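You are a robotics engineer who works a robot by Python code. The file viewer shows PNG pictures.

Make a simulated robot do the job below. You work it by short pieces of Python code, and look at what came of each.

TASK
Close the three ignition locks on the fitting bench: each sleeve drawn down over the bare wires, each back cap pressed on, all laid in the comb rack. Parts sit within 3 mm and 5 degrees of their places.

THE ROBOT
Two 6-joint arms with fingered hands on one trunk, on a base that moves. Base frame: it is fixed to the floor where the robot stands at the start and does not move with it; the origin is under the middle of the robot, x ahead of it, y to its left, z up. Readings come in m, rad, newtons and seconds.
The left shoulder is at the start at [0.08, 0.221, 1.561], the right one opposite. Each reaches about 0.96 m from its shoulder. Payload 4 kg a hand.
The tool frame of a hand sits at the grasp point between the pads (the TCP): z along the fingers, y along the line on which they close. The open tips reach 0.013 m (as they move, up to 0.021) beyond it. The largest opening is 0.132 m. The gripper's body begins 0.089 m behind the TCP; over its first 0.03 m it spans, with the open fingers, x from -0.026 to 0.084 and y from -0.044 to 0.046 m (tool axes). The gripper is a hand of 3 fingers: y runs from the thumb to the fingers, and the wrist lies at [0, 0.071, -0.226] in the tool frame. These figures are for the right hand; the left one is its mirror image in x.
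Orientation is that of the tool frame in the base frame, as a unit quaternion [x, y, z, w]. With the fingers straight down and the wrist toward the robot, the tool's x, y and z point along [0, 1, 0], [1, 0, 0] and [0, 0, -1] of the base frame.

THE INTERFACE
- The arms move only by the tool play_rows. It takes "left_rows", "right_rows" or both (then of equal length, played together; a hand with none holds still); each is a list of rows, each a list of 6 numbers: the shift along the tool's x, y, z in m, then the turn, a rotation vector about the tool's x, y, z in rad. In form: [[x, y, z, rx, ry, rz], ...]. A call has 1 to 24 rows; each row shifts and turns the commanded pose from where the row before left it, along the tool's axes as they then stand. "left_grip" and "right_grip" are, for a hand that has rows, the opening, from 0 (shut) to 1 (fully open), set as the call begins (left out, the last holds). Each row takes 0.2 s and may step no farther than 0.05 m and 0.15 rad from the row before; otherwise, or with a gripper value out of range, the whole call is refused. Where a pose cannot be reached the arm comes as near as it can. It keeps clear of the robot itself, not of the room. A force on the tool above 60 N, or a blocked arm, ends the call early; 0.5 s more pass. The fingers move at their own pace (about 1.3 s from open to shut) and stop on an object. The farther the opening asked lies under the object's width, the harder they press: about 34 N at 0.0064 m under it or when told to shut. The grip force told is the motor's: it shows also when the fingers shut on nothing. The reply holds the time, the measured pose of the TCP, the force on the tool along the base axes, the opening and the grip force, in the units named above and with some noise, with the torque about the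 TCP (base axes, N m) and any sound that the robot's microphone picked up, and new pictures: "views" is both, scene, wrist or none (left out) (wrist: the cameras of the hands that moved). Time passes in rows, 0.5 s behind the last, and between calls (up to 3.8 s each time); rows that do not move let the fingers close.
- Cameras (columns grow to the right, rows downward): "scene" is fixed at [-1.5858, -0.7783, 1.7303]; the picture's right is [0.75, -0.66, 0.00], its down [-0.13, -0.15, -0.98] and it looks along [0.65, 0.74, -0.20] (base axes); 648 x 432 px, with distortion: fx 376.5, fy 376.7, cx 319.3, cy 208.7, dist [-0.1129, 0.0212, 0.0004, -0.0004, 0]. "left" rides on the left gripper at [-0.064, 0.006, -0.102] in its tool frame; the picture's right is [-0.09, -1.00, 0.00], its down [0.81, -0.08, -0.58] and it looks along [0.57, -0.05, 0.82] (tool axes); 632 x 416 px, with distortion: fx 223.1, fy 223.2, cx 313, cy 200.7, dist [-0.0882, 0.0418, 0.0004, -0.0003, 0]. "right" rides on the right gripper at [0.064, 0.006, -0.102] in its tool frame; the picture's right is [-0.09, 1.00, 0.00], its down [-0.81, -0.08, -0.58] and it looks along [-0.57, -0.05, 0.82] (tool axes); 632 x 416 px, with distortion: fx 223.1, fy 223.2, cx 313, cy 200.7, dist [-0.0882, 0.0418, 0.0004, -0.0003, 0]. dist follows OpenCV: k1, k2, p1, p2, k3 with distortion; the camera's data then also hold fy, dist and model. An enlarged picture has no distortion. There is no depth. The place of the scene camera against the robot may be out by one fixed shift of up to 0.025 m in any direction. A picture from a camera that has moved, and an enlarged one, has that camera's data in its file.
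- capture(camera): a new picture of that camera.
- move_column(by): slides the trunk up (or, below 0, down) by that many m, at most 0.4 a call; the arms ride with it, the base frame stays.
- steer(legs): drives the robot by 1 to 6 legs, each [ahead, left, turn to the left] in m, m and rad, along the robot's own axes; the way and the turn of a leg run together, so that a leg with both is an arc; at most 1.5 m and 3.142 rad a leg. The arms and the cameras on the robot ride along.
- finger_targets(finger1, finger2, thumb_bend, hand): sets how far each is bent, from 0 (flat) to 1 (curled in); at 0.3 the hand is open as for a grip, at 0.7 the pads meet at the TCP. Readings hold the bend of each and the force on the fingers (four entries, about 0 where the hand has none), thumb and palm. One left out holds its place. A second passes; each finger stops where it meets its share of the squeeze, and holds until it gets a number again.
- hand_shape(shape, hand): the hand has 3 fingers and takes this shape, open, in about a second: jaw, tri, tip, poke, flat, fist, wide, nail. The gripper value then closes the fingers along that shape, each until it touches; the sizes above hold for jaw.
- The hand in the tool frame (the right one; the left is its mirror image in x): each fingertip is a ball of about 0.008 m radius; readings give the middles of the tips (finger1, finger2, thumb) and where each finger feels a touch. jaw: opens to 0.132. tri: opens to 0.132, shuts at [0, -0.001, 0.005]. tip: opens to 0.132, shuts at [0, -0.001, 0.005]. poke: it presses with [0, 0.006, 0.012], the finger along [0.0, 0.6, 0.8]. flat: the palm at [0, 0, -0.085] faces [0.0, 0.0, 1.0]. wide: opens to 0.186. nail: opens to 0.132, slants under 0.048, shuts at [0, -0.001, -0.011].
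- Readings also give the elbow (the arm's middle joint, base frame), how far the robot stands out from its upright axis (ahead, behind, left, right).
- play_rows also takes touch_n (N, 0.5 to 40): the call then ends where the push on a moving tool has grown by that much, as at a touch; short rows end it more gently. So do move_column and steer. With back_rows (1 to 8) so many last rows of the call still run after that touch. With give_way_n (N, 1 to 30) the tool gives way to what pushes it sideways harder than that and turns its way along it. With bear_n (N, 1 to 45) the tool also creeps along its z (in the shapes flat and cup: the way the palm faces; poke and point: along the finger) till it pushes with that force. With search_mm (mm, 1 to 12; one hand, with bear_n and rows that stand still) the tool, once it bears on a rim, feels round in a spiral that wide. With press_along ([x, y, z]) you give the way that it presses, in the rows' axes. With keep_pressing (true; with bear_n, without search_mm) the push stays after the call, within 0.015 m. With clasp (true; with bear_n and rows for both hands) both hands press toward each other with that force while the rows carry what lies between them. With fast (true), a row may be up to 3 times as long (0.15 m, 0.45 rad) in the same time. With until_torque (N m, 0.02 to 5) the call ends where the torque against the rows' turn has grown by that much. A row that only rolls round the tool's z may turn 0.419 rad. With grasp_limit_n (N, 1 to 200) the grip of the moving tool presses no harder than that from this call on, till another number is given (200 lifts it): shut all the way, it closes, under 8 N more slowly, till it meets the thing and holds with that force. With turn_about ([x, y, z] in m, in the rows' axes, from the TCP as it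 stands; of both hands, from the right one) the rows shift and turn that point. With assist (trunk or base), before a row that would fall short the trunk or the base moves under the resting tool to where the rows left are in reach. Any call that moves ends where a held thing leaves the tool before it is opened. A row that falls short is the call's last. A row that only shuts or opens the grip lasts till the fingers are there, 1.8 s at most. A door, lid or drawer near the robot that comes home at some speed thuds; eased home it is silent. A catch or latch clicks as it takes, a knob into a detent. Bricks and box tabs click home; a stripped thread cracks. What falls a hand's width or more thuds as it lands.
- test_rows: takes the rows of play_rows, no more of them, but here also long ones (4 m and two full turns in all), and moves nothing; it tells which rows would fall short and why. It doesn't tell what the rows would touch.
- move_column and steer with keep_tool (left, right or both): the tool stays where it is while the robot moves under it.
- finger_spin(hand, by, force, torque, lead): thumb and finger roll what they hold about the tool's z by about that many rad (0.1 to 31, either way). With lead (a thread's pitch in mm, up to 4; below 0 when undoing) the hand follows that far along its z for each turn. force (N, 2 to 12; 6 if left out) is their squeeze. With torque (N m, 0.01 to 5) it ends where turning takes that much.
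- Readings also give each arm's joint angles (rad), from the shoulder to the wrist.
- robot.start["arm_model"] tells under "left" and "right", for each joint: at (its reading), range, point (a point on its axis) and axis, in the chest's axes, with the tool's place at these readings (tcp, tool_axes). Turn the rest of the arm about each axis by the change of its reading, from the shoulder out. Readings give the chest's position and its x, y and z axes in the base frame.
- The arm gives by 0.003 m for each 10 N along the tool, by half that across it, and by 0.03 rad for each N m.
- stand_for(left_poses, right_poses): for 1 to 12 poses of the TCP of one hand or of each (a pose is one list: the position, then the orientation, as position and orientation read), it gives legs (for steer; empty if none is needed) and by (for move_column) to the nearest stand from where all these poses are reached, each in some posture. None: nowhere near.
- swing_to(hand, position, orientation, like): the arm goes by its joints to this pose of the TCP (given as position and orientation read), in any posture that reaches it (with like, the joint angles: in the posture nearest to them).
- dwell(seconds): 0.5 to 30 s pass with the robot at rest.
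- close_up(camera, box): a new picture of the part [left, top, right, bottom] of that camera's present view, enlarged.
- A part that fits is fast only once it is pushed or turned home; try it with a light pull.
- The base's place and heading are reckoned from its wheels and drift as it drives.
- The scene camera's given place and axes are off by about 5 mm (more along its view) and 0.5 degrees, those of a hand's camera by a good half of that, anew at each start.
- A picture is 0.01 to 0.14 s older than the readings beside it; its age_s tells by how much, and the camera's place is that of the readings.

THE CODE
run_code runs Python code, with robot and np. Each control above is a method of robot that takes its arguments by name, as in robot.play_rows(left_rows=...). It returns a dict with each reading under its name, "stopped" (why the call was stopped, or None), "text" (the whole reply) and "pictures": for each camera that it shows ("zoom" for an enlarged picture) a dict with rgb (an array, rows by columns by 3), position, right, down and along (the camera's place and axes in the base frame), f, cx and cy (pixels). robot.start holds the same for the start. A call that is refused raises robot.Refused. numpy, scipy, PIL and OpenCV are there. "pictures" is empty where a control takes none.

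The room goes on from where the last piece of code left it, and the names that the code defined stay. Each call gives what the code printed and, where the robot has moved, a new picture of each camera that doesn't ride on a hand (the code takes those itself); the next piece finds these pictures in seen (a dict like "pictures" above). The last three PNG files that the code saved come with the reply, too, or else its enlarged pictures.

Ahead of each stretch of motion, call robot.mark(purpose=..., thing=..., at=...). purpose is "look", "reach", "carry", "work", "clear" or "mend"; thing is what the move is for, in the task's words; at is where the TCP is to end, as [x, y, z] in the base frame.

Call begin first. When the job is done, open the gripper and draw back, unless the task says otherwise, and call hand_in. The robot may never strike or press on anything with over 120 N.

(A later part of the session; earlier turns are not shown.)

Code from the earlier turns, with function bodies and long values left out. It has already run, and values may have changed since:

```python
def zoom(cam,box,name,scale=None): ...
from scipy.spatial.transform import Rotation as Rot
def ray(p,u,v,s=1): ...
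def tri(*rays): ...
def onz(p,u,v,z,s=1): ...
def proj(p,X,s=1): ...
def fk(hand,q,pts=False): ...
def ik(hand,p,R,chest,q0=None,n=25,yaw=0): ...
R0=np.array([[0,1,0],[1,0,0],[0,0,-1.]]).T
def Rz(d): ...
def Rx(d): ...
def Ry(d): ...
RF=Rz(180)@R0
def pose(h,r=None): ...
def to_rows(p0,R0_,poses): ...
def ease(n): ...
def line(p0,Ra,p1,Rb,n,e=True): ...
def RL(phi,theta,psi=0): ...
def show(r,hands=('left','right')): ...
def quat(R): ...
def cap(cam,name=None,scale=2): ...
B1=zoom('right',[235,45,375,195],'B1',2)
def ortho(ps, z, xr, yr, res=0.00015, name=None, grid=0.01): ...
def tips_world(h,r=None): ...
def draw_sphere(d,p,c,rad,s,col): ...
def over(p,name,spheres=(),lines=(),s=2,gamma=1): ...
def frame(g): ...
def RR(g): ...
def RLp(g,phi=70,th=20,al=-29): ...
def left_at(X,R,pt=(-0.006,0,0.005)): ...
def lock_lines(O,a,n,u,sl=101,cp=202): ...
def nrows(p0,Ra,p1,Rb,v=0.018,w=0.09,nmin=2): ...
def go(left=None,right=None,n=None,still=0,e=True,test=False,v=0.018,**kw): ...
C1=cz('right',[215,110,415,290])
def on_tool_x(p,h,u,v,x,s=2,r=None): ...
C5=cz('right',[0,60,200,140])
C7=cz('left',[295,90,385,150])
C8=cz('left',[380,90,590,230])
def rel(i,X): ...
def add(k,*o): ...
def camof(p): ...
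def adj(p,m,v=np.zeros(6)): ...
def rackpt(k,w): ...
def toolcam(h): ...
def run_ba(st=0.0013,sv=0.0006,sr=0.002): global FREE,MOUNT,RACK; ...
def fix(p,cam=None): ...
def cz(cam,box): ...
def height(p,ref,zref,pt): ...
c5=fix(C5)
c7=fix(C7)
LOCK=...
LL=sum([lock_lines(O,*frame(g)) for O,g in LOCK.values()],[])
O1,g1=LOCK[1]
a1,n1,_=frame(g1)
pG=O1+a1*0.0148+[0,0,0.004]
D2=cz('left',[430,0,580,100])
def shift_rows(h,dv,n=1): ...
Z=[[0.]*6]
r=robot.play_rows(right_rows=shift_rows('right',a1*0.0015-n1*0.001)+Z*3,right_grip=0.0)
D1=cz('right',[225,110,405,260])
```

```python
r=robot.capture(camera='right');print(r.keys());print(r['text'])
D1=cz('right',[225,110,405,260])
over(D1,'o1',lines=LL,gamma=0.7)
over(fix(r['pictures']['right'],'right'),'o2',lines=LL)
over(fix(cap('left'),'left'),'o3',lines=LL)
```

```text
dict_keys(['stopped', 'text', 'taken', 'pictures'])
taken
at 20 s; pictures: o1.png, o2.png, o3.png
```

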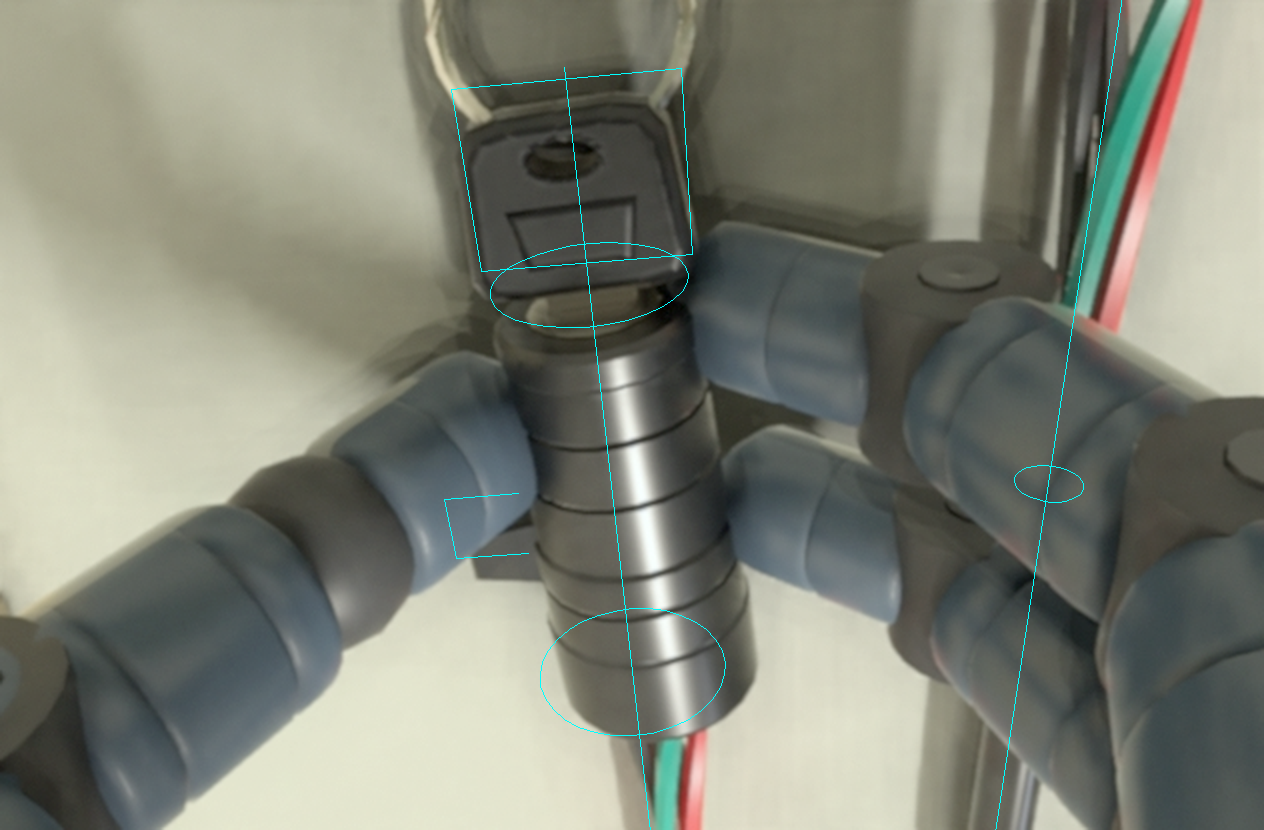

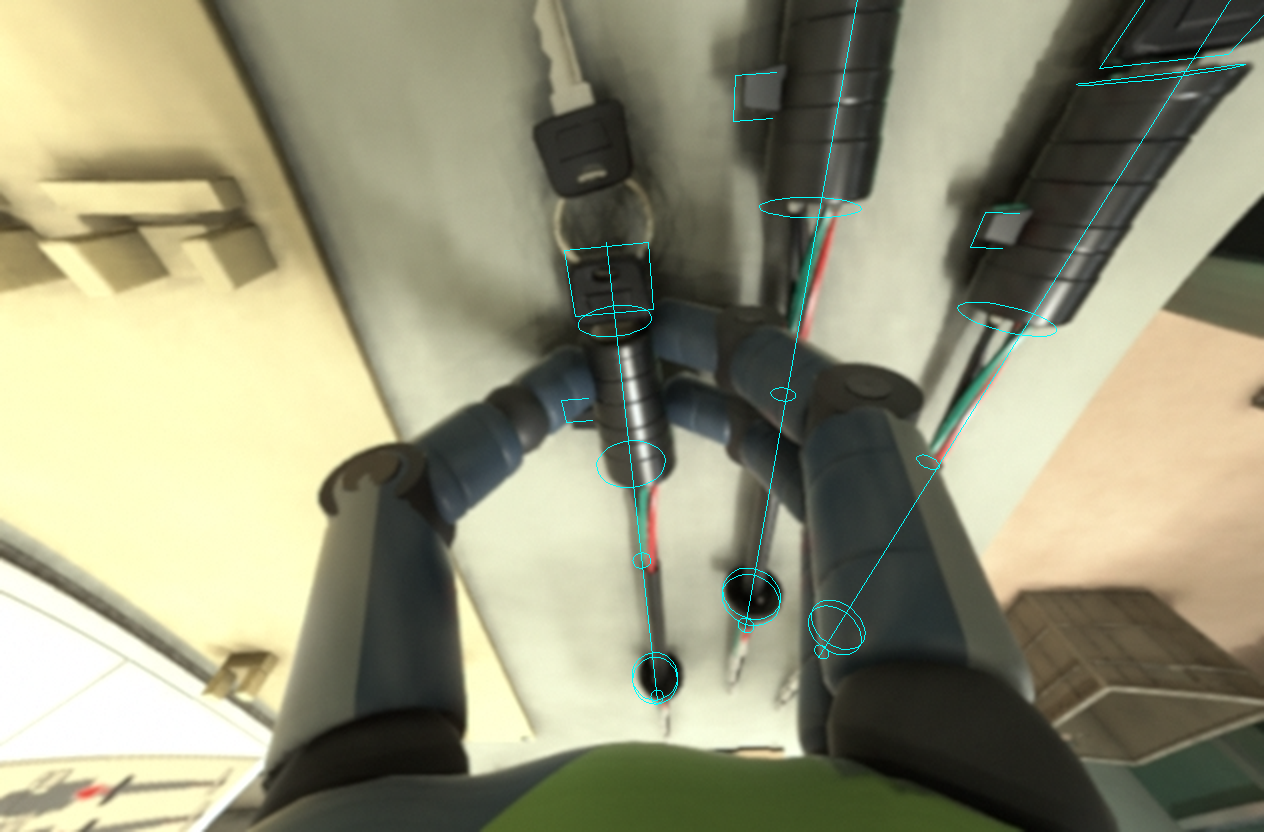

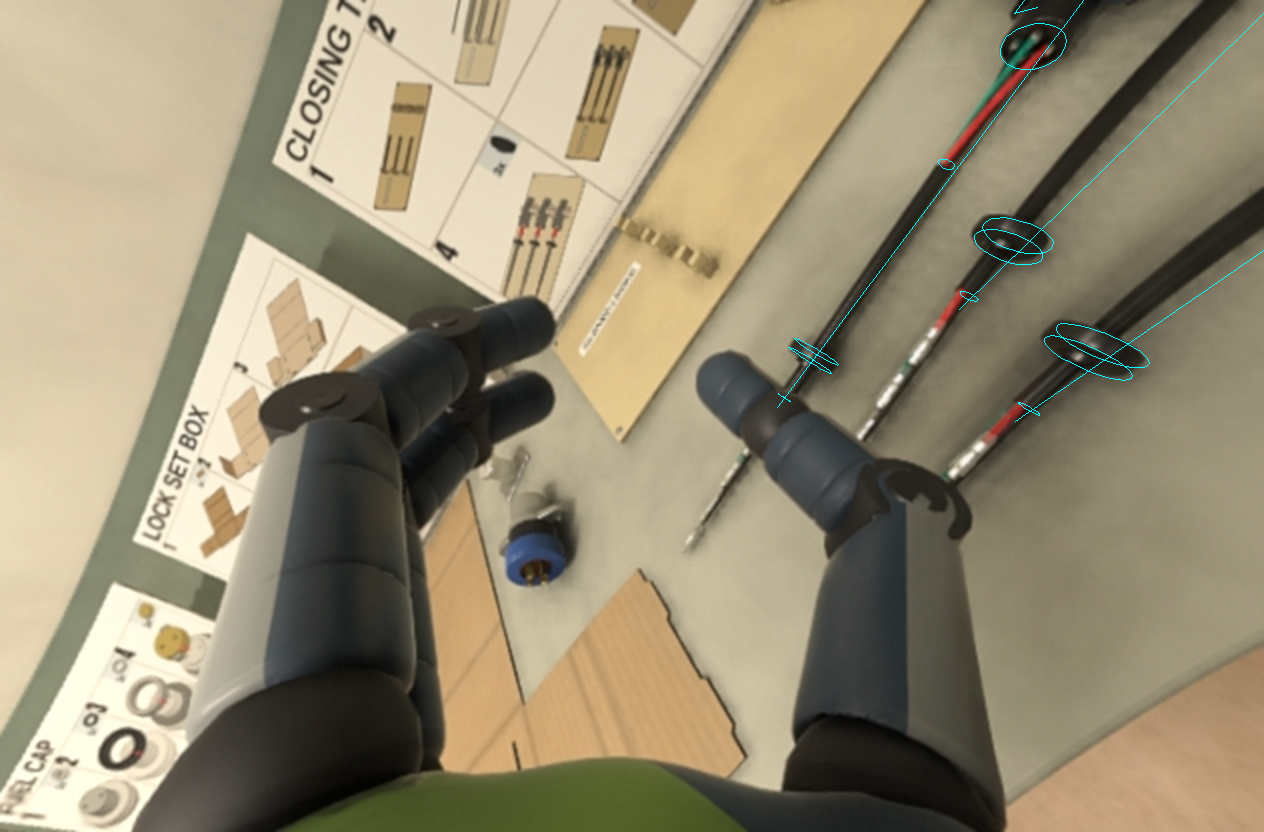

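```python
r=robot.dwell(seconds=0.5);show(r,['right'])
print(r['right_bend'],r['right_finger forces'],r['right_fingertips'])
D1=cz('right',[225,110,405,260])
over(D1,'o1',lines=LL,spheres=[(c,0.008) for c in tips_world('right')],gamma=0.7)
D2=cz('left',[430,0,580,100]);over(D2,'o2',lines=LL,spheres=[(c,0.008) for c in tips_world('right')],gamma=0.7)
```

```text
t 21.0 stopped: None
  right [0.7968 0.0479 0.8145] F [0.5, 0.4, 0.0] T [-0.01, 0.02, -0.05] gap 0.0192 grip 34.3 q [-0.508, 0.253, 0.0, 1.728, -0.255, -1.323, -2.779]
  | left_mean force: [-0.33, -0.43, -0.16] | right_mean force: [-0.05, -0.56, 0.07] | right_touch: [[0.0113, 0.0078, 0.0037], [-0.0125, 0.0106, 0.0031], [0.0002, -0.0115, 0.0029]]
[0.67, 0.65, 0.64] [17.5, 14.1, 0.0, 0.0, 31.7, 0.0] [[0.0117, 0.013, 0.0049], [-0.012, 0.0162, 0.0041], [0.0002, -0.016, 0.0023]]
at 21 s; pictures: scene, o1.png, o2.png
```

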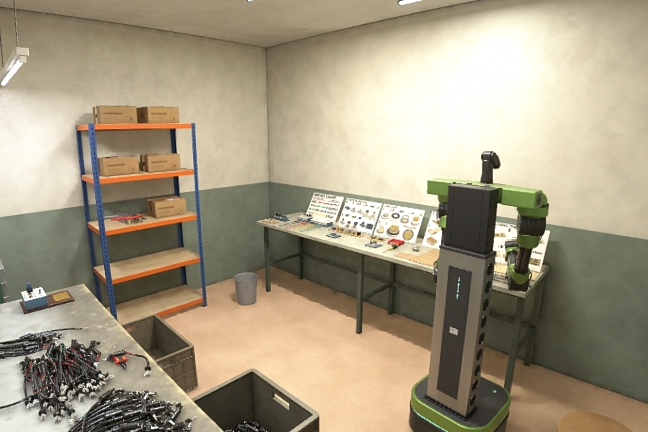

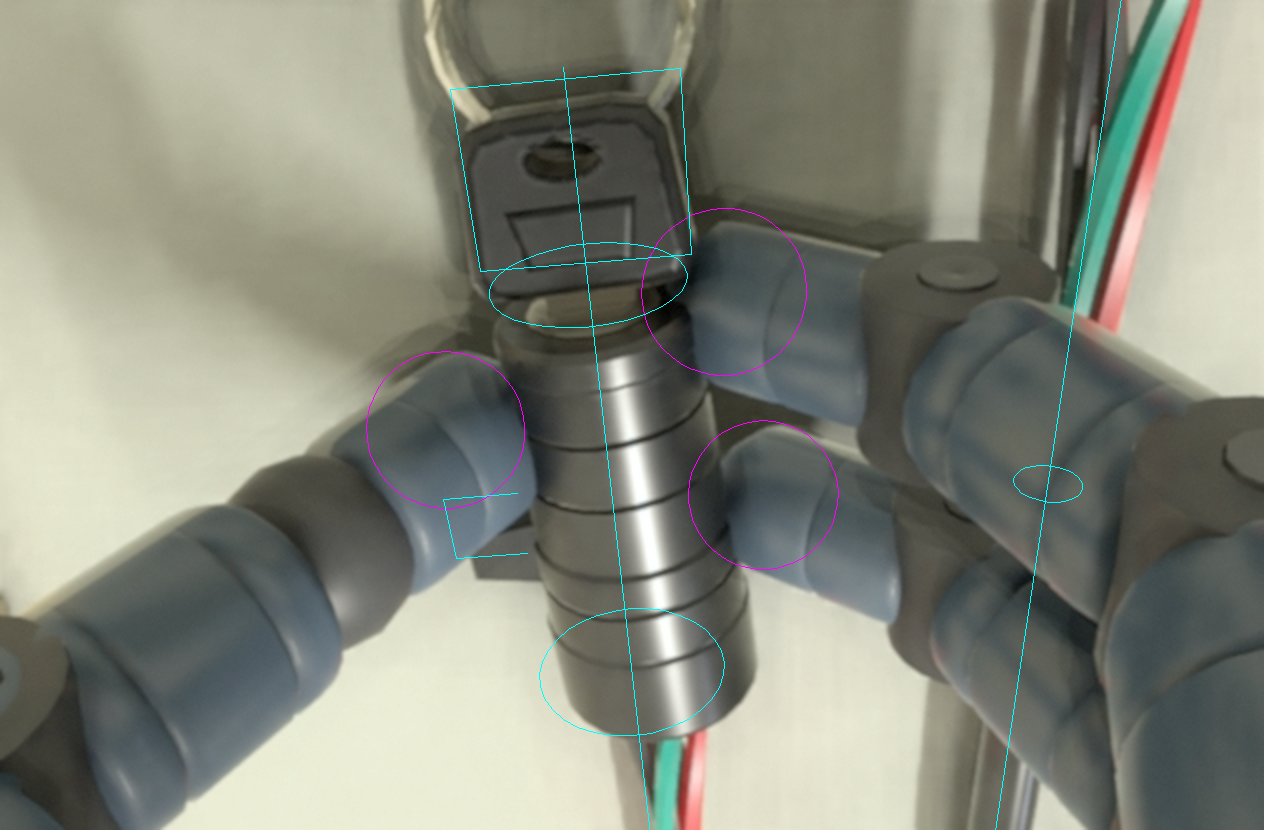

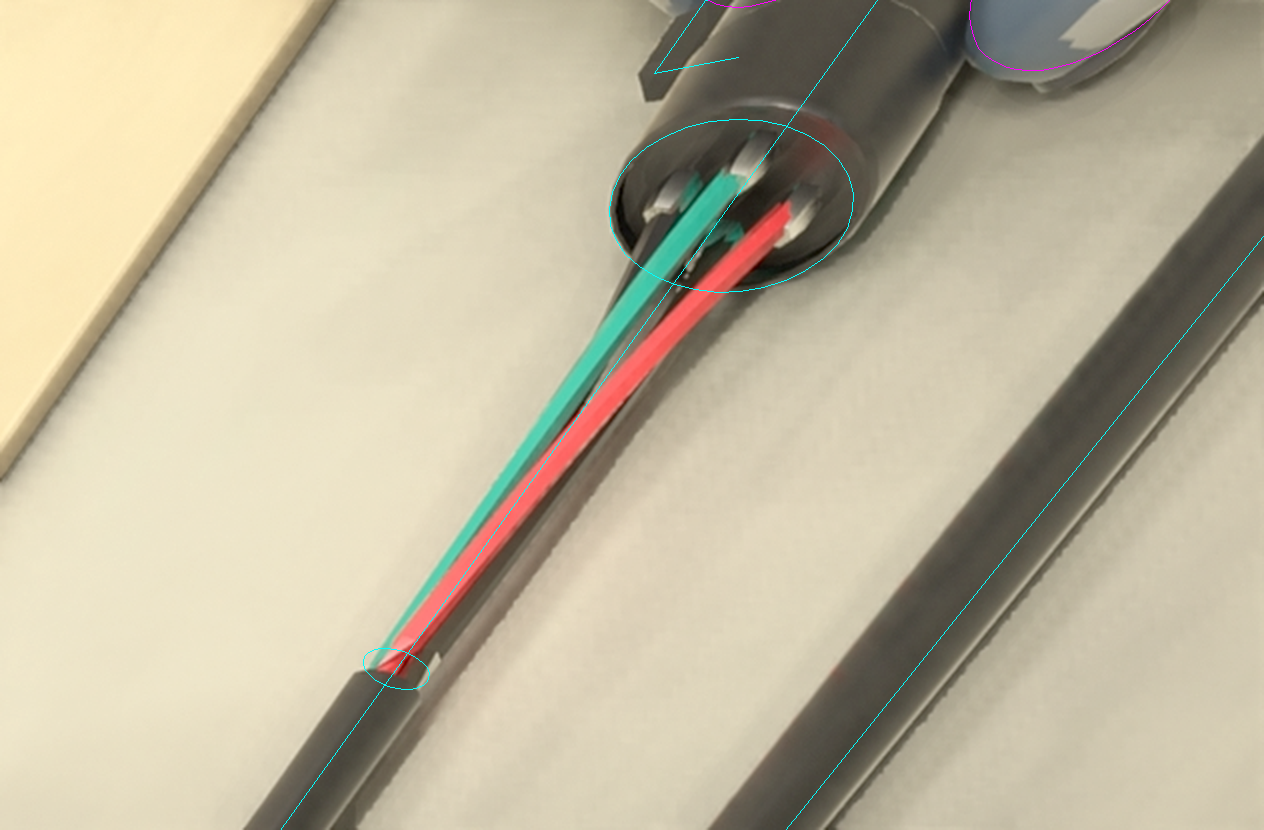

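```python
GR=4.4;a,n_,u_=frame(GR)
pW=np.array([0.799,0.048,0.919])
robot.mark(purpose='carry',thing='far ignition lock',at=[float(v) for v in pW])
r=go(right=(pW,RR(GR-0.7)),n=8,still=2);print(r['right_finger forces'],r['right_fingertips'])
E_r=fix(cap('right'),'right');E_l=fix(cap('left'),'left')
over(E_r,'o1');over(E_l,'o2')
```

```text
t 23.0 stopped: None
  left [0.7281 0.2717 0.9286] F [-0.6, -0.9, 0.6] T [0.01, -0.04, -0.03] gap 0.0397 grip 0.0 q [0.393, -0.302, 0.0, 2.391, 0.665, -1.731, -0.009]
  right [0.8002 0.0517 0.9193] F [-0.5, -0.8, -1.6] T [-0.05, -0.02, 0.01] gap 0.0192 grip 33.3 q [-0.52, 0.382, 0.0, 1.869, -0.291, -1.6, -2.796]
  | left_mean force: [0.29, -0.13, 0.41] | right_mean force: [-0.05, -0.25, -0.21] | right_touch: [[0.0102, 0.009, 0.0042], [-0.0121, 0.0109, 0.0036], [0.0, -0.0108, 0.003]] | right joints allow a turn about the tool's z of: [1.047, -0.175]
[17.5, 14.3, 0.1, 0.0, 31.7, 0.1] [[0.0117, 0.013, 0.0049], [-0.012, 0.0162, 0.0041], [0.0002, -0.016, 0.0023]]
at 23 s; pictures: scene, o1.png, o2.png
```

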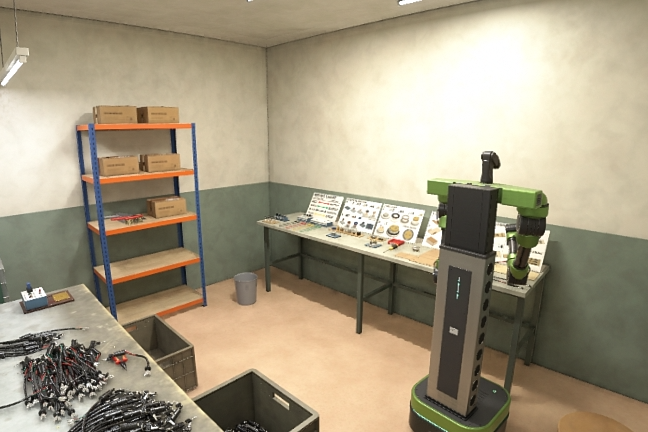

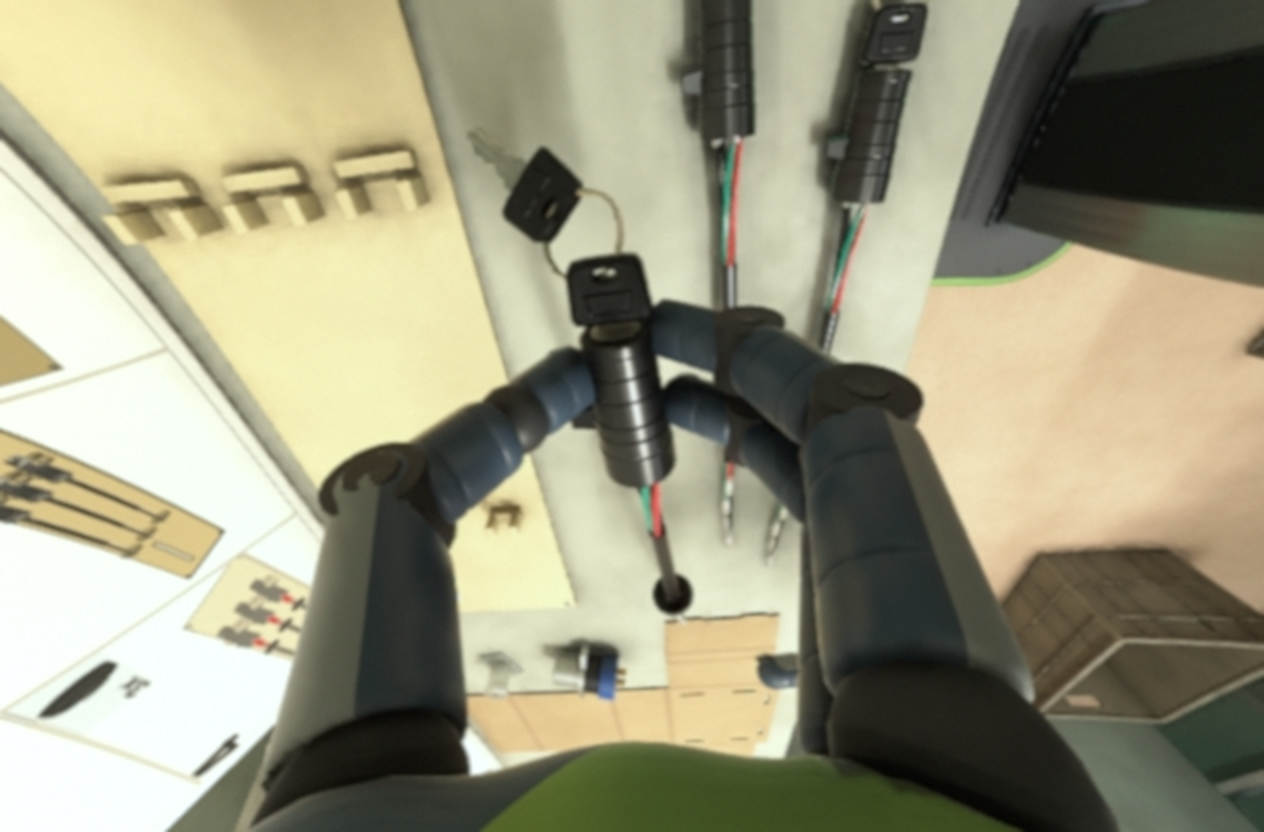

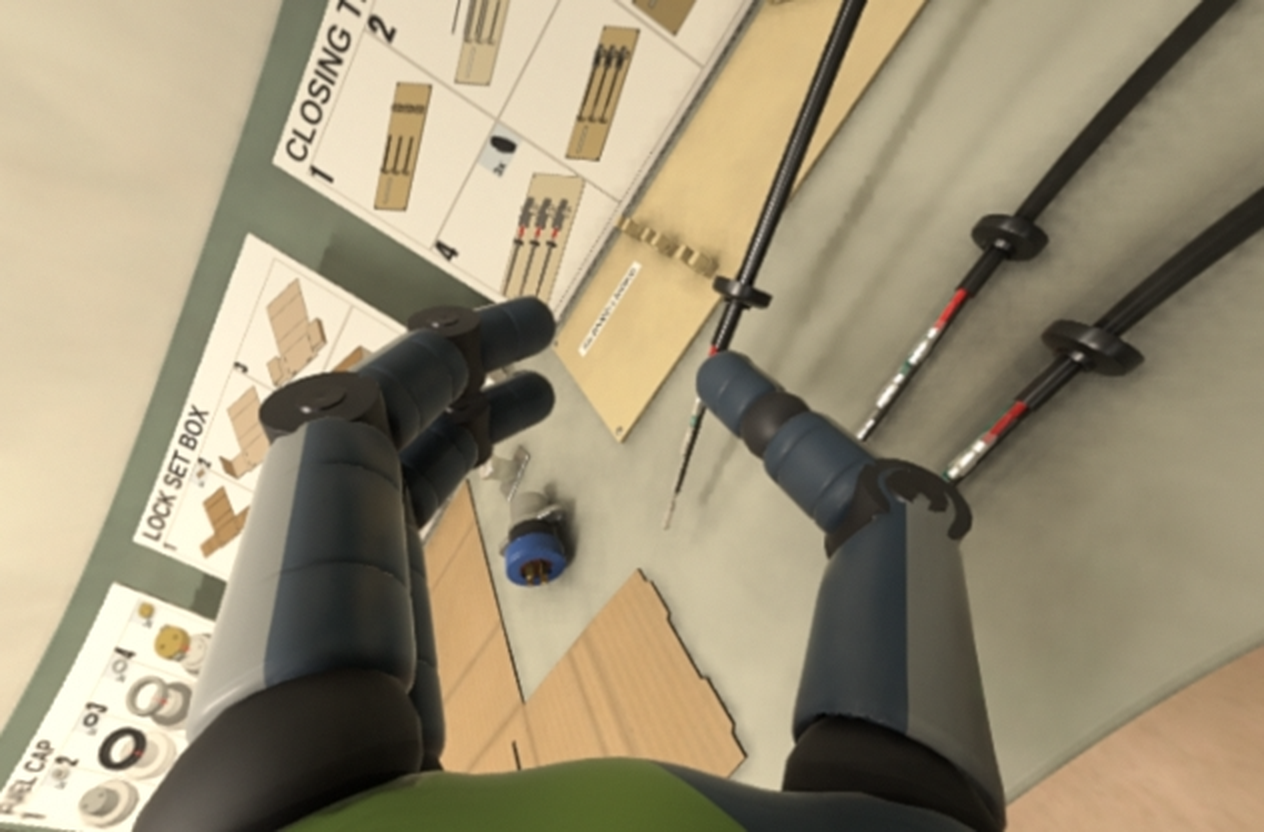

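```python
E1=cz('right',[270,215,390,325]);over(E1,'o1',gamma=0.7)
E2=cz('left',[310,0,470,280]);over(E2,'o2',gamma=0.7)
E3=cz('scene',[470,240,550,300]);over(E3,'o3',gamma=0.8)
```

```text
at 23 s; pictures: o1.png, o2.png, o3.png
```

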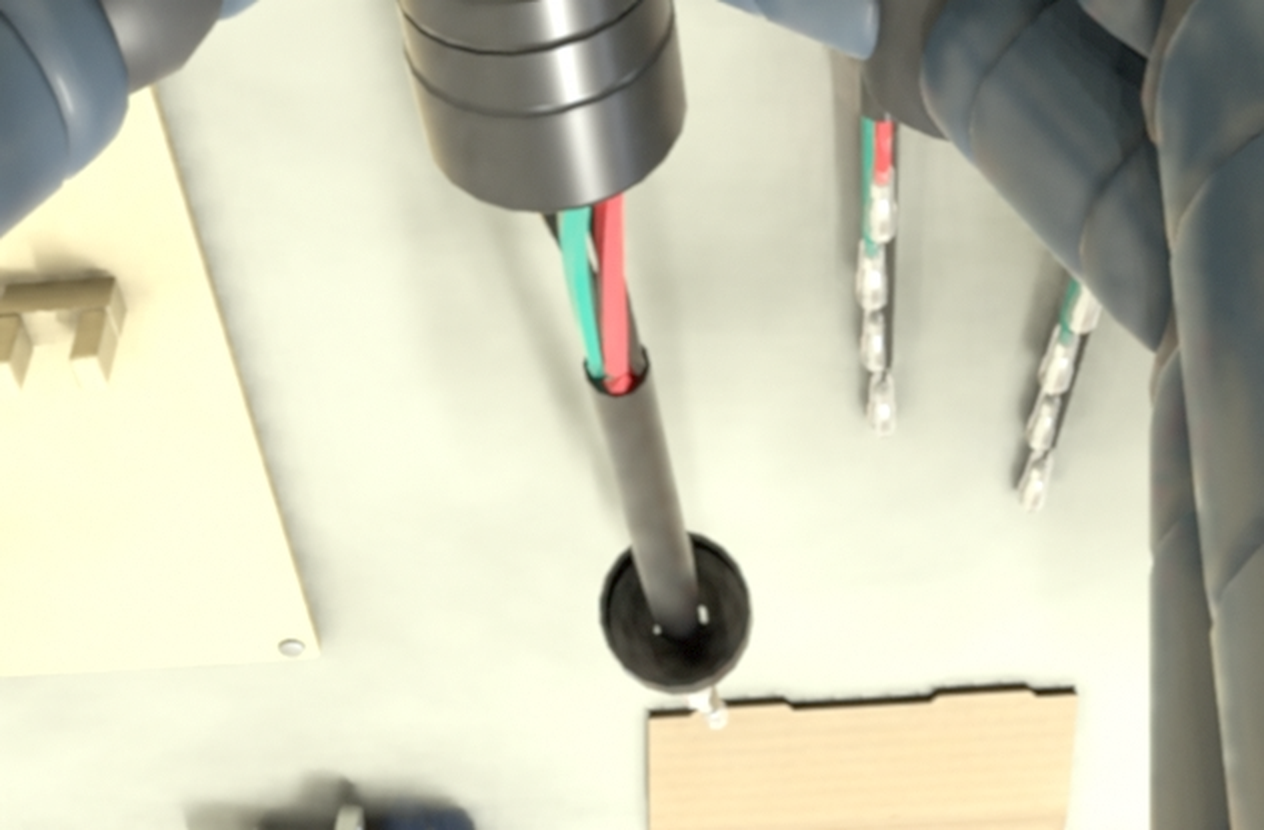

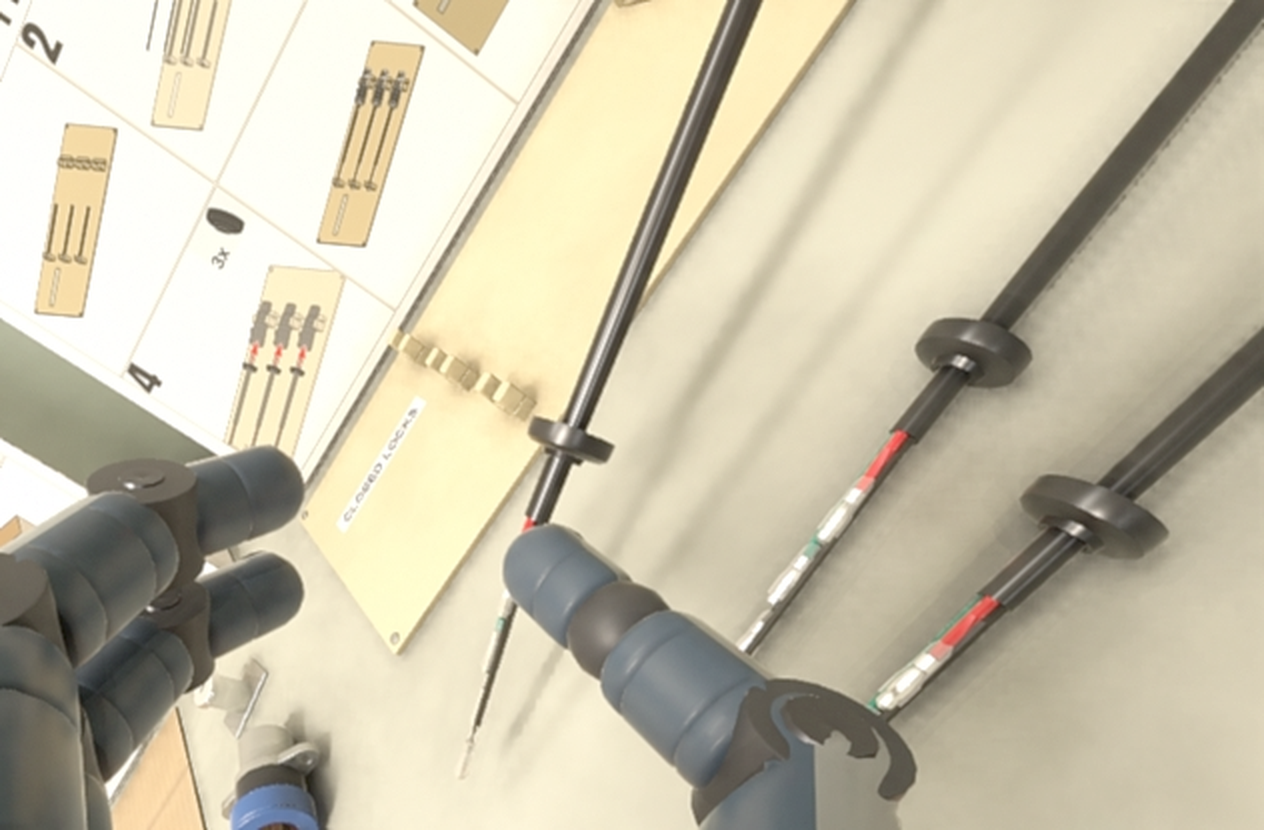

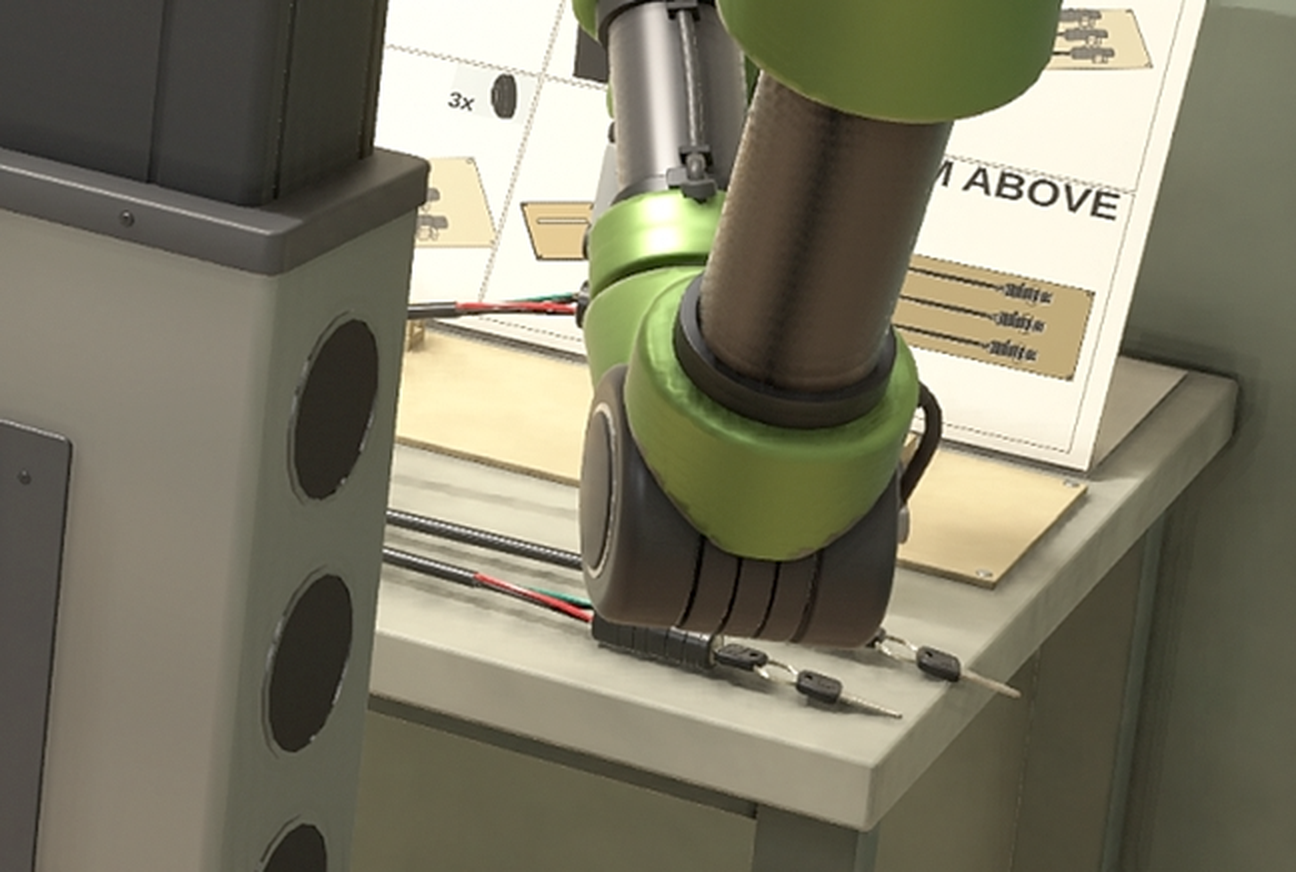

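```python
def plane(p,uv1,uv2,s=2):
    o,d1=ray(p,*uv1,s);_,d2=ray(p,*uv2,s);nn=np.cross(d1,d2);return o,nn/np.linalg.norm(nn)
def on_plane(rr,pl):
    o,d=rr;return o+d*((pl[0]-o)@pl[1])/(d@pl[1])
Xc,e=tri(ray(E1,675,612,2),ray(E2,573,435,2));print('cap',Xc,e)
PL_=plane(E2,(740,5),(538,520))
Xs=on_plane(ray(E1,617,370,2),PL_);Xc2=on_plane(ray(E1,675,612,2),PL_);print('sleeve front',Xs,'cap',Xc2,np.linalg.norm(Xc2-Xs))
dv=(Xc2-Xs)/np.linalg.norm(Xc2-Xs);print(dv,np.degrees(np.arcsin(dv[2])),np.degrees(np.arctan2(-dv[0],dv[1])),'root',Xs-dv*0.052)
print('tail',tri(ray(E1,717,722,2),ray(E2,461,776,2)))
pr,Rr=pose('right');print(pr,Rot.from_matrix(Rr@RF.T).as_euler('xyz',degrees=True),'barrel back should be',pr+Rr@[-0.037,0,0.003])
print(E1['position'],pr+Rr@[0.064,0.006,-0.102])
```

```text
cap [0.7752 0.2324 0.873 ] [0.0006, 0.0006]
sleeve front [0.7879 0.1319 0.9061] cap [0.7756 0.2237 0.8778] 0.0968694148352953
[-0.1264  0.948  -0.2921] -16.98082250953033 7.5946061981077335 root [0.7945 0.0826 0.9213]
tail (array([0.7578, 0.3459, 0.8294]), [0.0007, 0.0007])
[0.8002 0.0517 0.9193] [-0.3296 -0.1508  3.9726] barrel back should be [0.7976 0.0886 0.9161]
[ 0.7971 -0.011   1.0228] [ 0.7983 -0.012   1.0217]
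at 23 s; pictures: none, as the robot has not moved
```

```python
def lframe(g,pit): 
    R=Rz(g)@Rx(pit);return R[:,1],R[:,0],R[:,2]
def RLq(g,pit,phi=70,th=15,al=-29): return Rz(g)@Rx(pit)@Ry(-phi)@Rx(-th)@R0@Rz(al)
up=np.array([0,0,0.045])
ad,_,_=lframe(7.0,-17)
Xp=Xc+ad*0.018+up
Rq=RLq(7.0,-17)
pLp=left_at(Xp,Rq)-Rq[:,2]*0.018
pr,Rr=pose('right')
tR=(pr+up,Rr)
print(Xp,pLp)
if go(left=(pLp,Rq),right=tR,test=True):
    robot.mark(purpose='reach',thing='sleeve',at=[float(v) for v in left_at(Xp,Rq)])
    r=go(left=(pLp,Rq),right=tR,n=7,still=2)
    F1=cz('right',[270,215,390,325]);F2=cz('left',[240,60,400,260])
    over(F1,'o1',gamma=0.7,spheres=[(c,0.008) for c in tips_world('left')]);over(F2,'o2',gamma=0.7,spheres=[(c,0.008) for c in tips_world('left')])
    over(cap('left'),'o3')
```

```text
[0.7731 0.2495 0.9127] [0.7512 0.2587 0.9137]
every row is in reach
left fingertips at the last pose, as now bent (base frame): [[0.766, 0.27, 0.941], [0.765, 0.285, 0.922], [0.746, 0.237, 0.898]]
right fingertips at the last pose, as now bent (base frame): [[0.786, 0.037, 0.959], [0.782, 0.061, 0.96], [0.815, 0.051, 0.962]]
t 26.0 stopped: None
  left [0.7511 0.2575 0.9152] F [-0.6, -0.4, -0.3] T [0.01, 0.0, 0.03] gap 0.0401 grip 0.1 q [0.408, -0.298, 0.0, 2.244, 0.911, -1.585, 0.066]
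  right [0.7983 0.0509 0.9645] F [0.1, 1.0, -1.1] T [-0.06, 0.0, -0.02] gap 0.0188 grip 34.0 q [-0.52, 0.45, 0.0, 1.918, -0.293, -1.712, -2.831]
  | left_mean force: [-0.07, -0.14, 0.01] | right_mean force: [0.1, -0.2, -0.65] | right_touch: [[0.011, 0.0082, 0.0044], [-0.0118, 0.0106, 0.0028], [-0.0007, -0.0108, 0.0028]] | left joints allow a turn about the tool's z of: [3.142, -1.571] | right joints allow a turn about the tool's z of: [0.873, -0.175]
at 26 s; pictures: scene, o1.png, o2.png, o3.png
```

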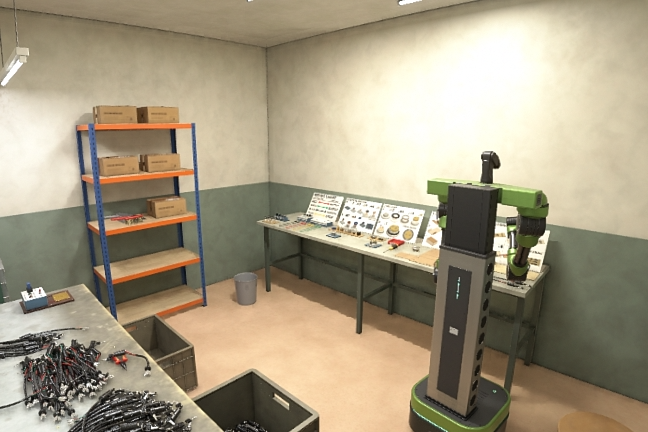

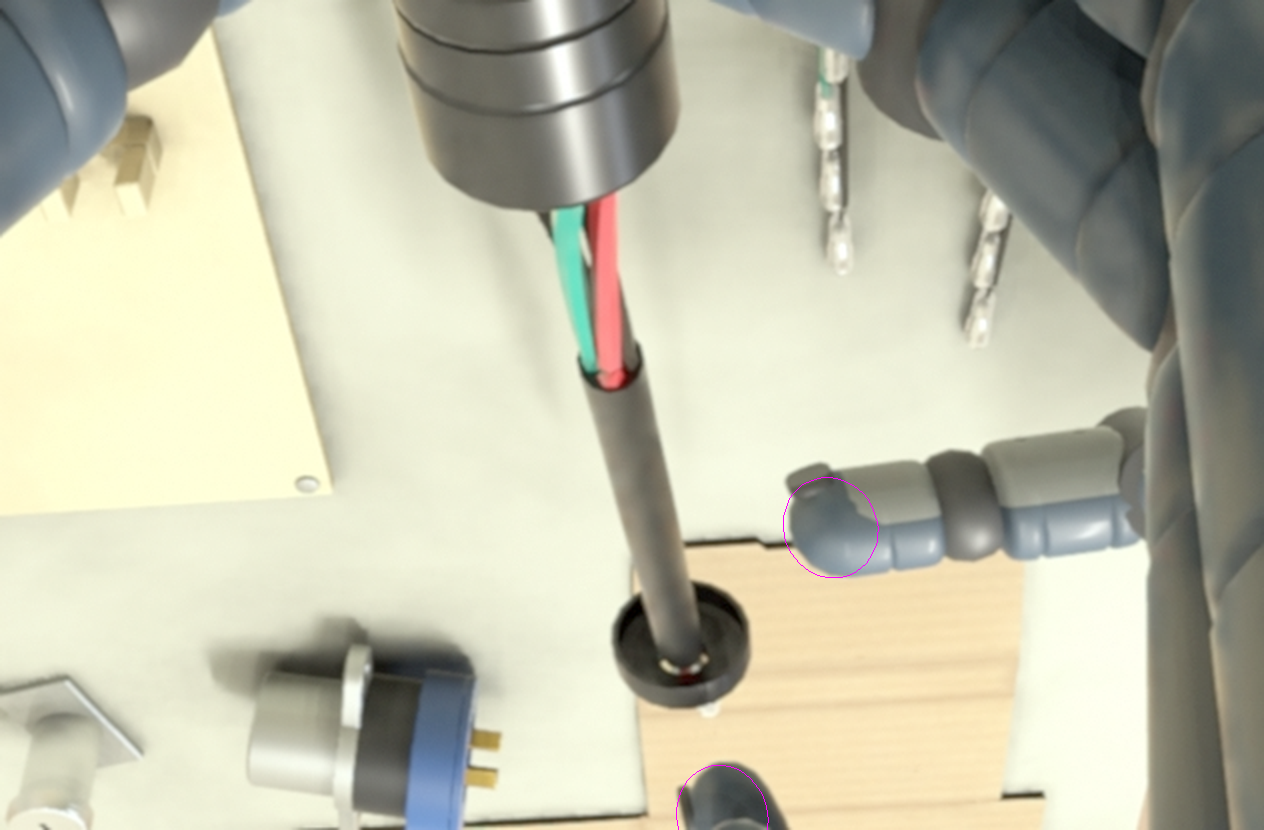

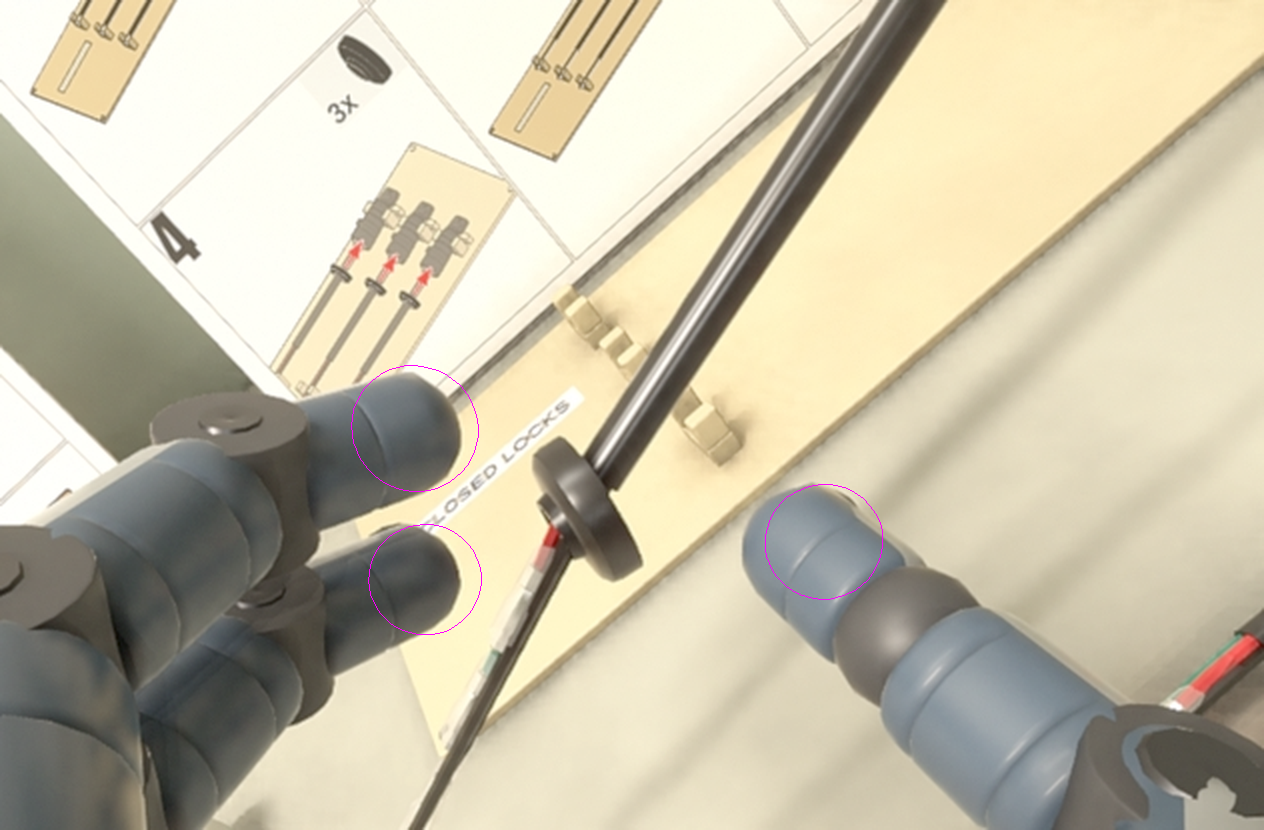

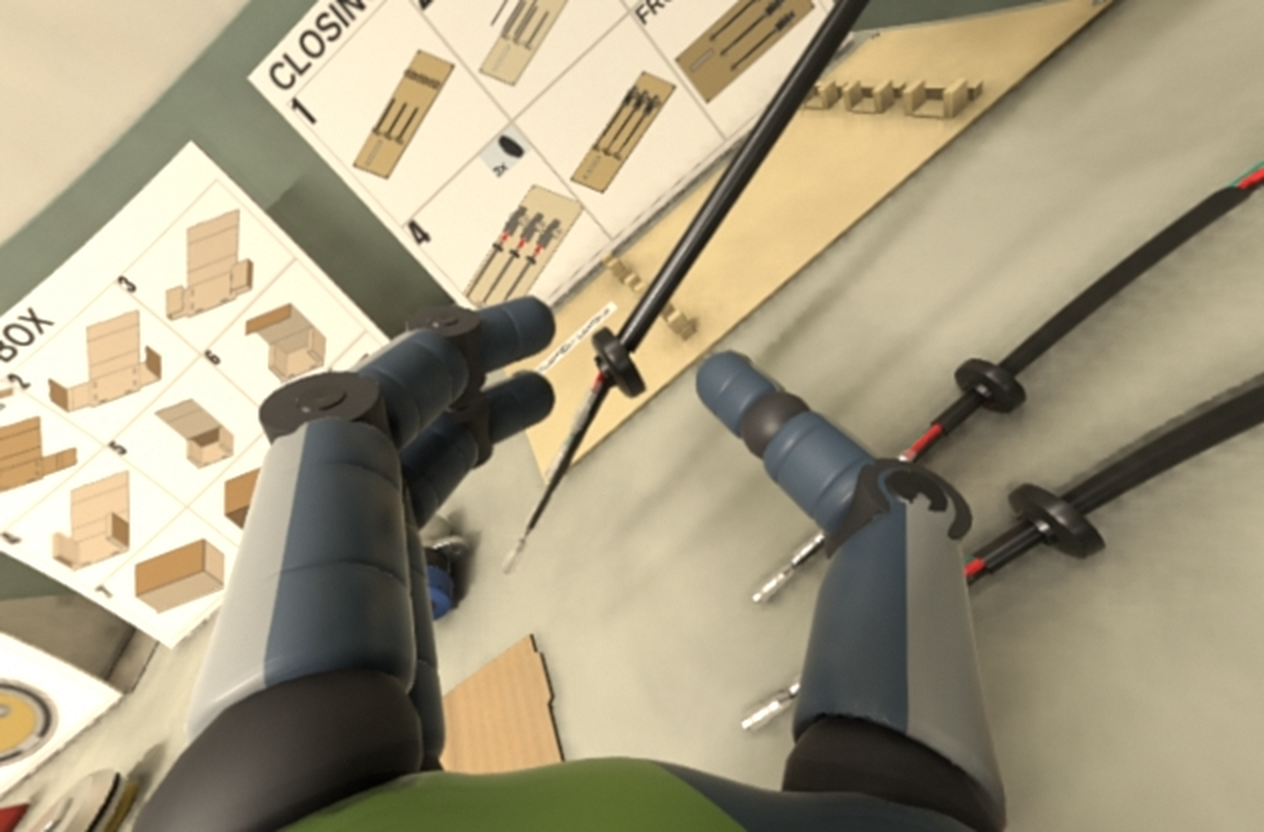

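```python
F3=cz('left',[270,150,345,225]);over(F3,'o1',gamma=0.7)
F4=cz('right',[305,275,365,320]);over(F4,'o2',gamma=0.6)
over(cap('left'),'o3')
```

```text
at 26 s; pictures: o1.png, o2.png, o3.png
```

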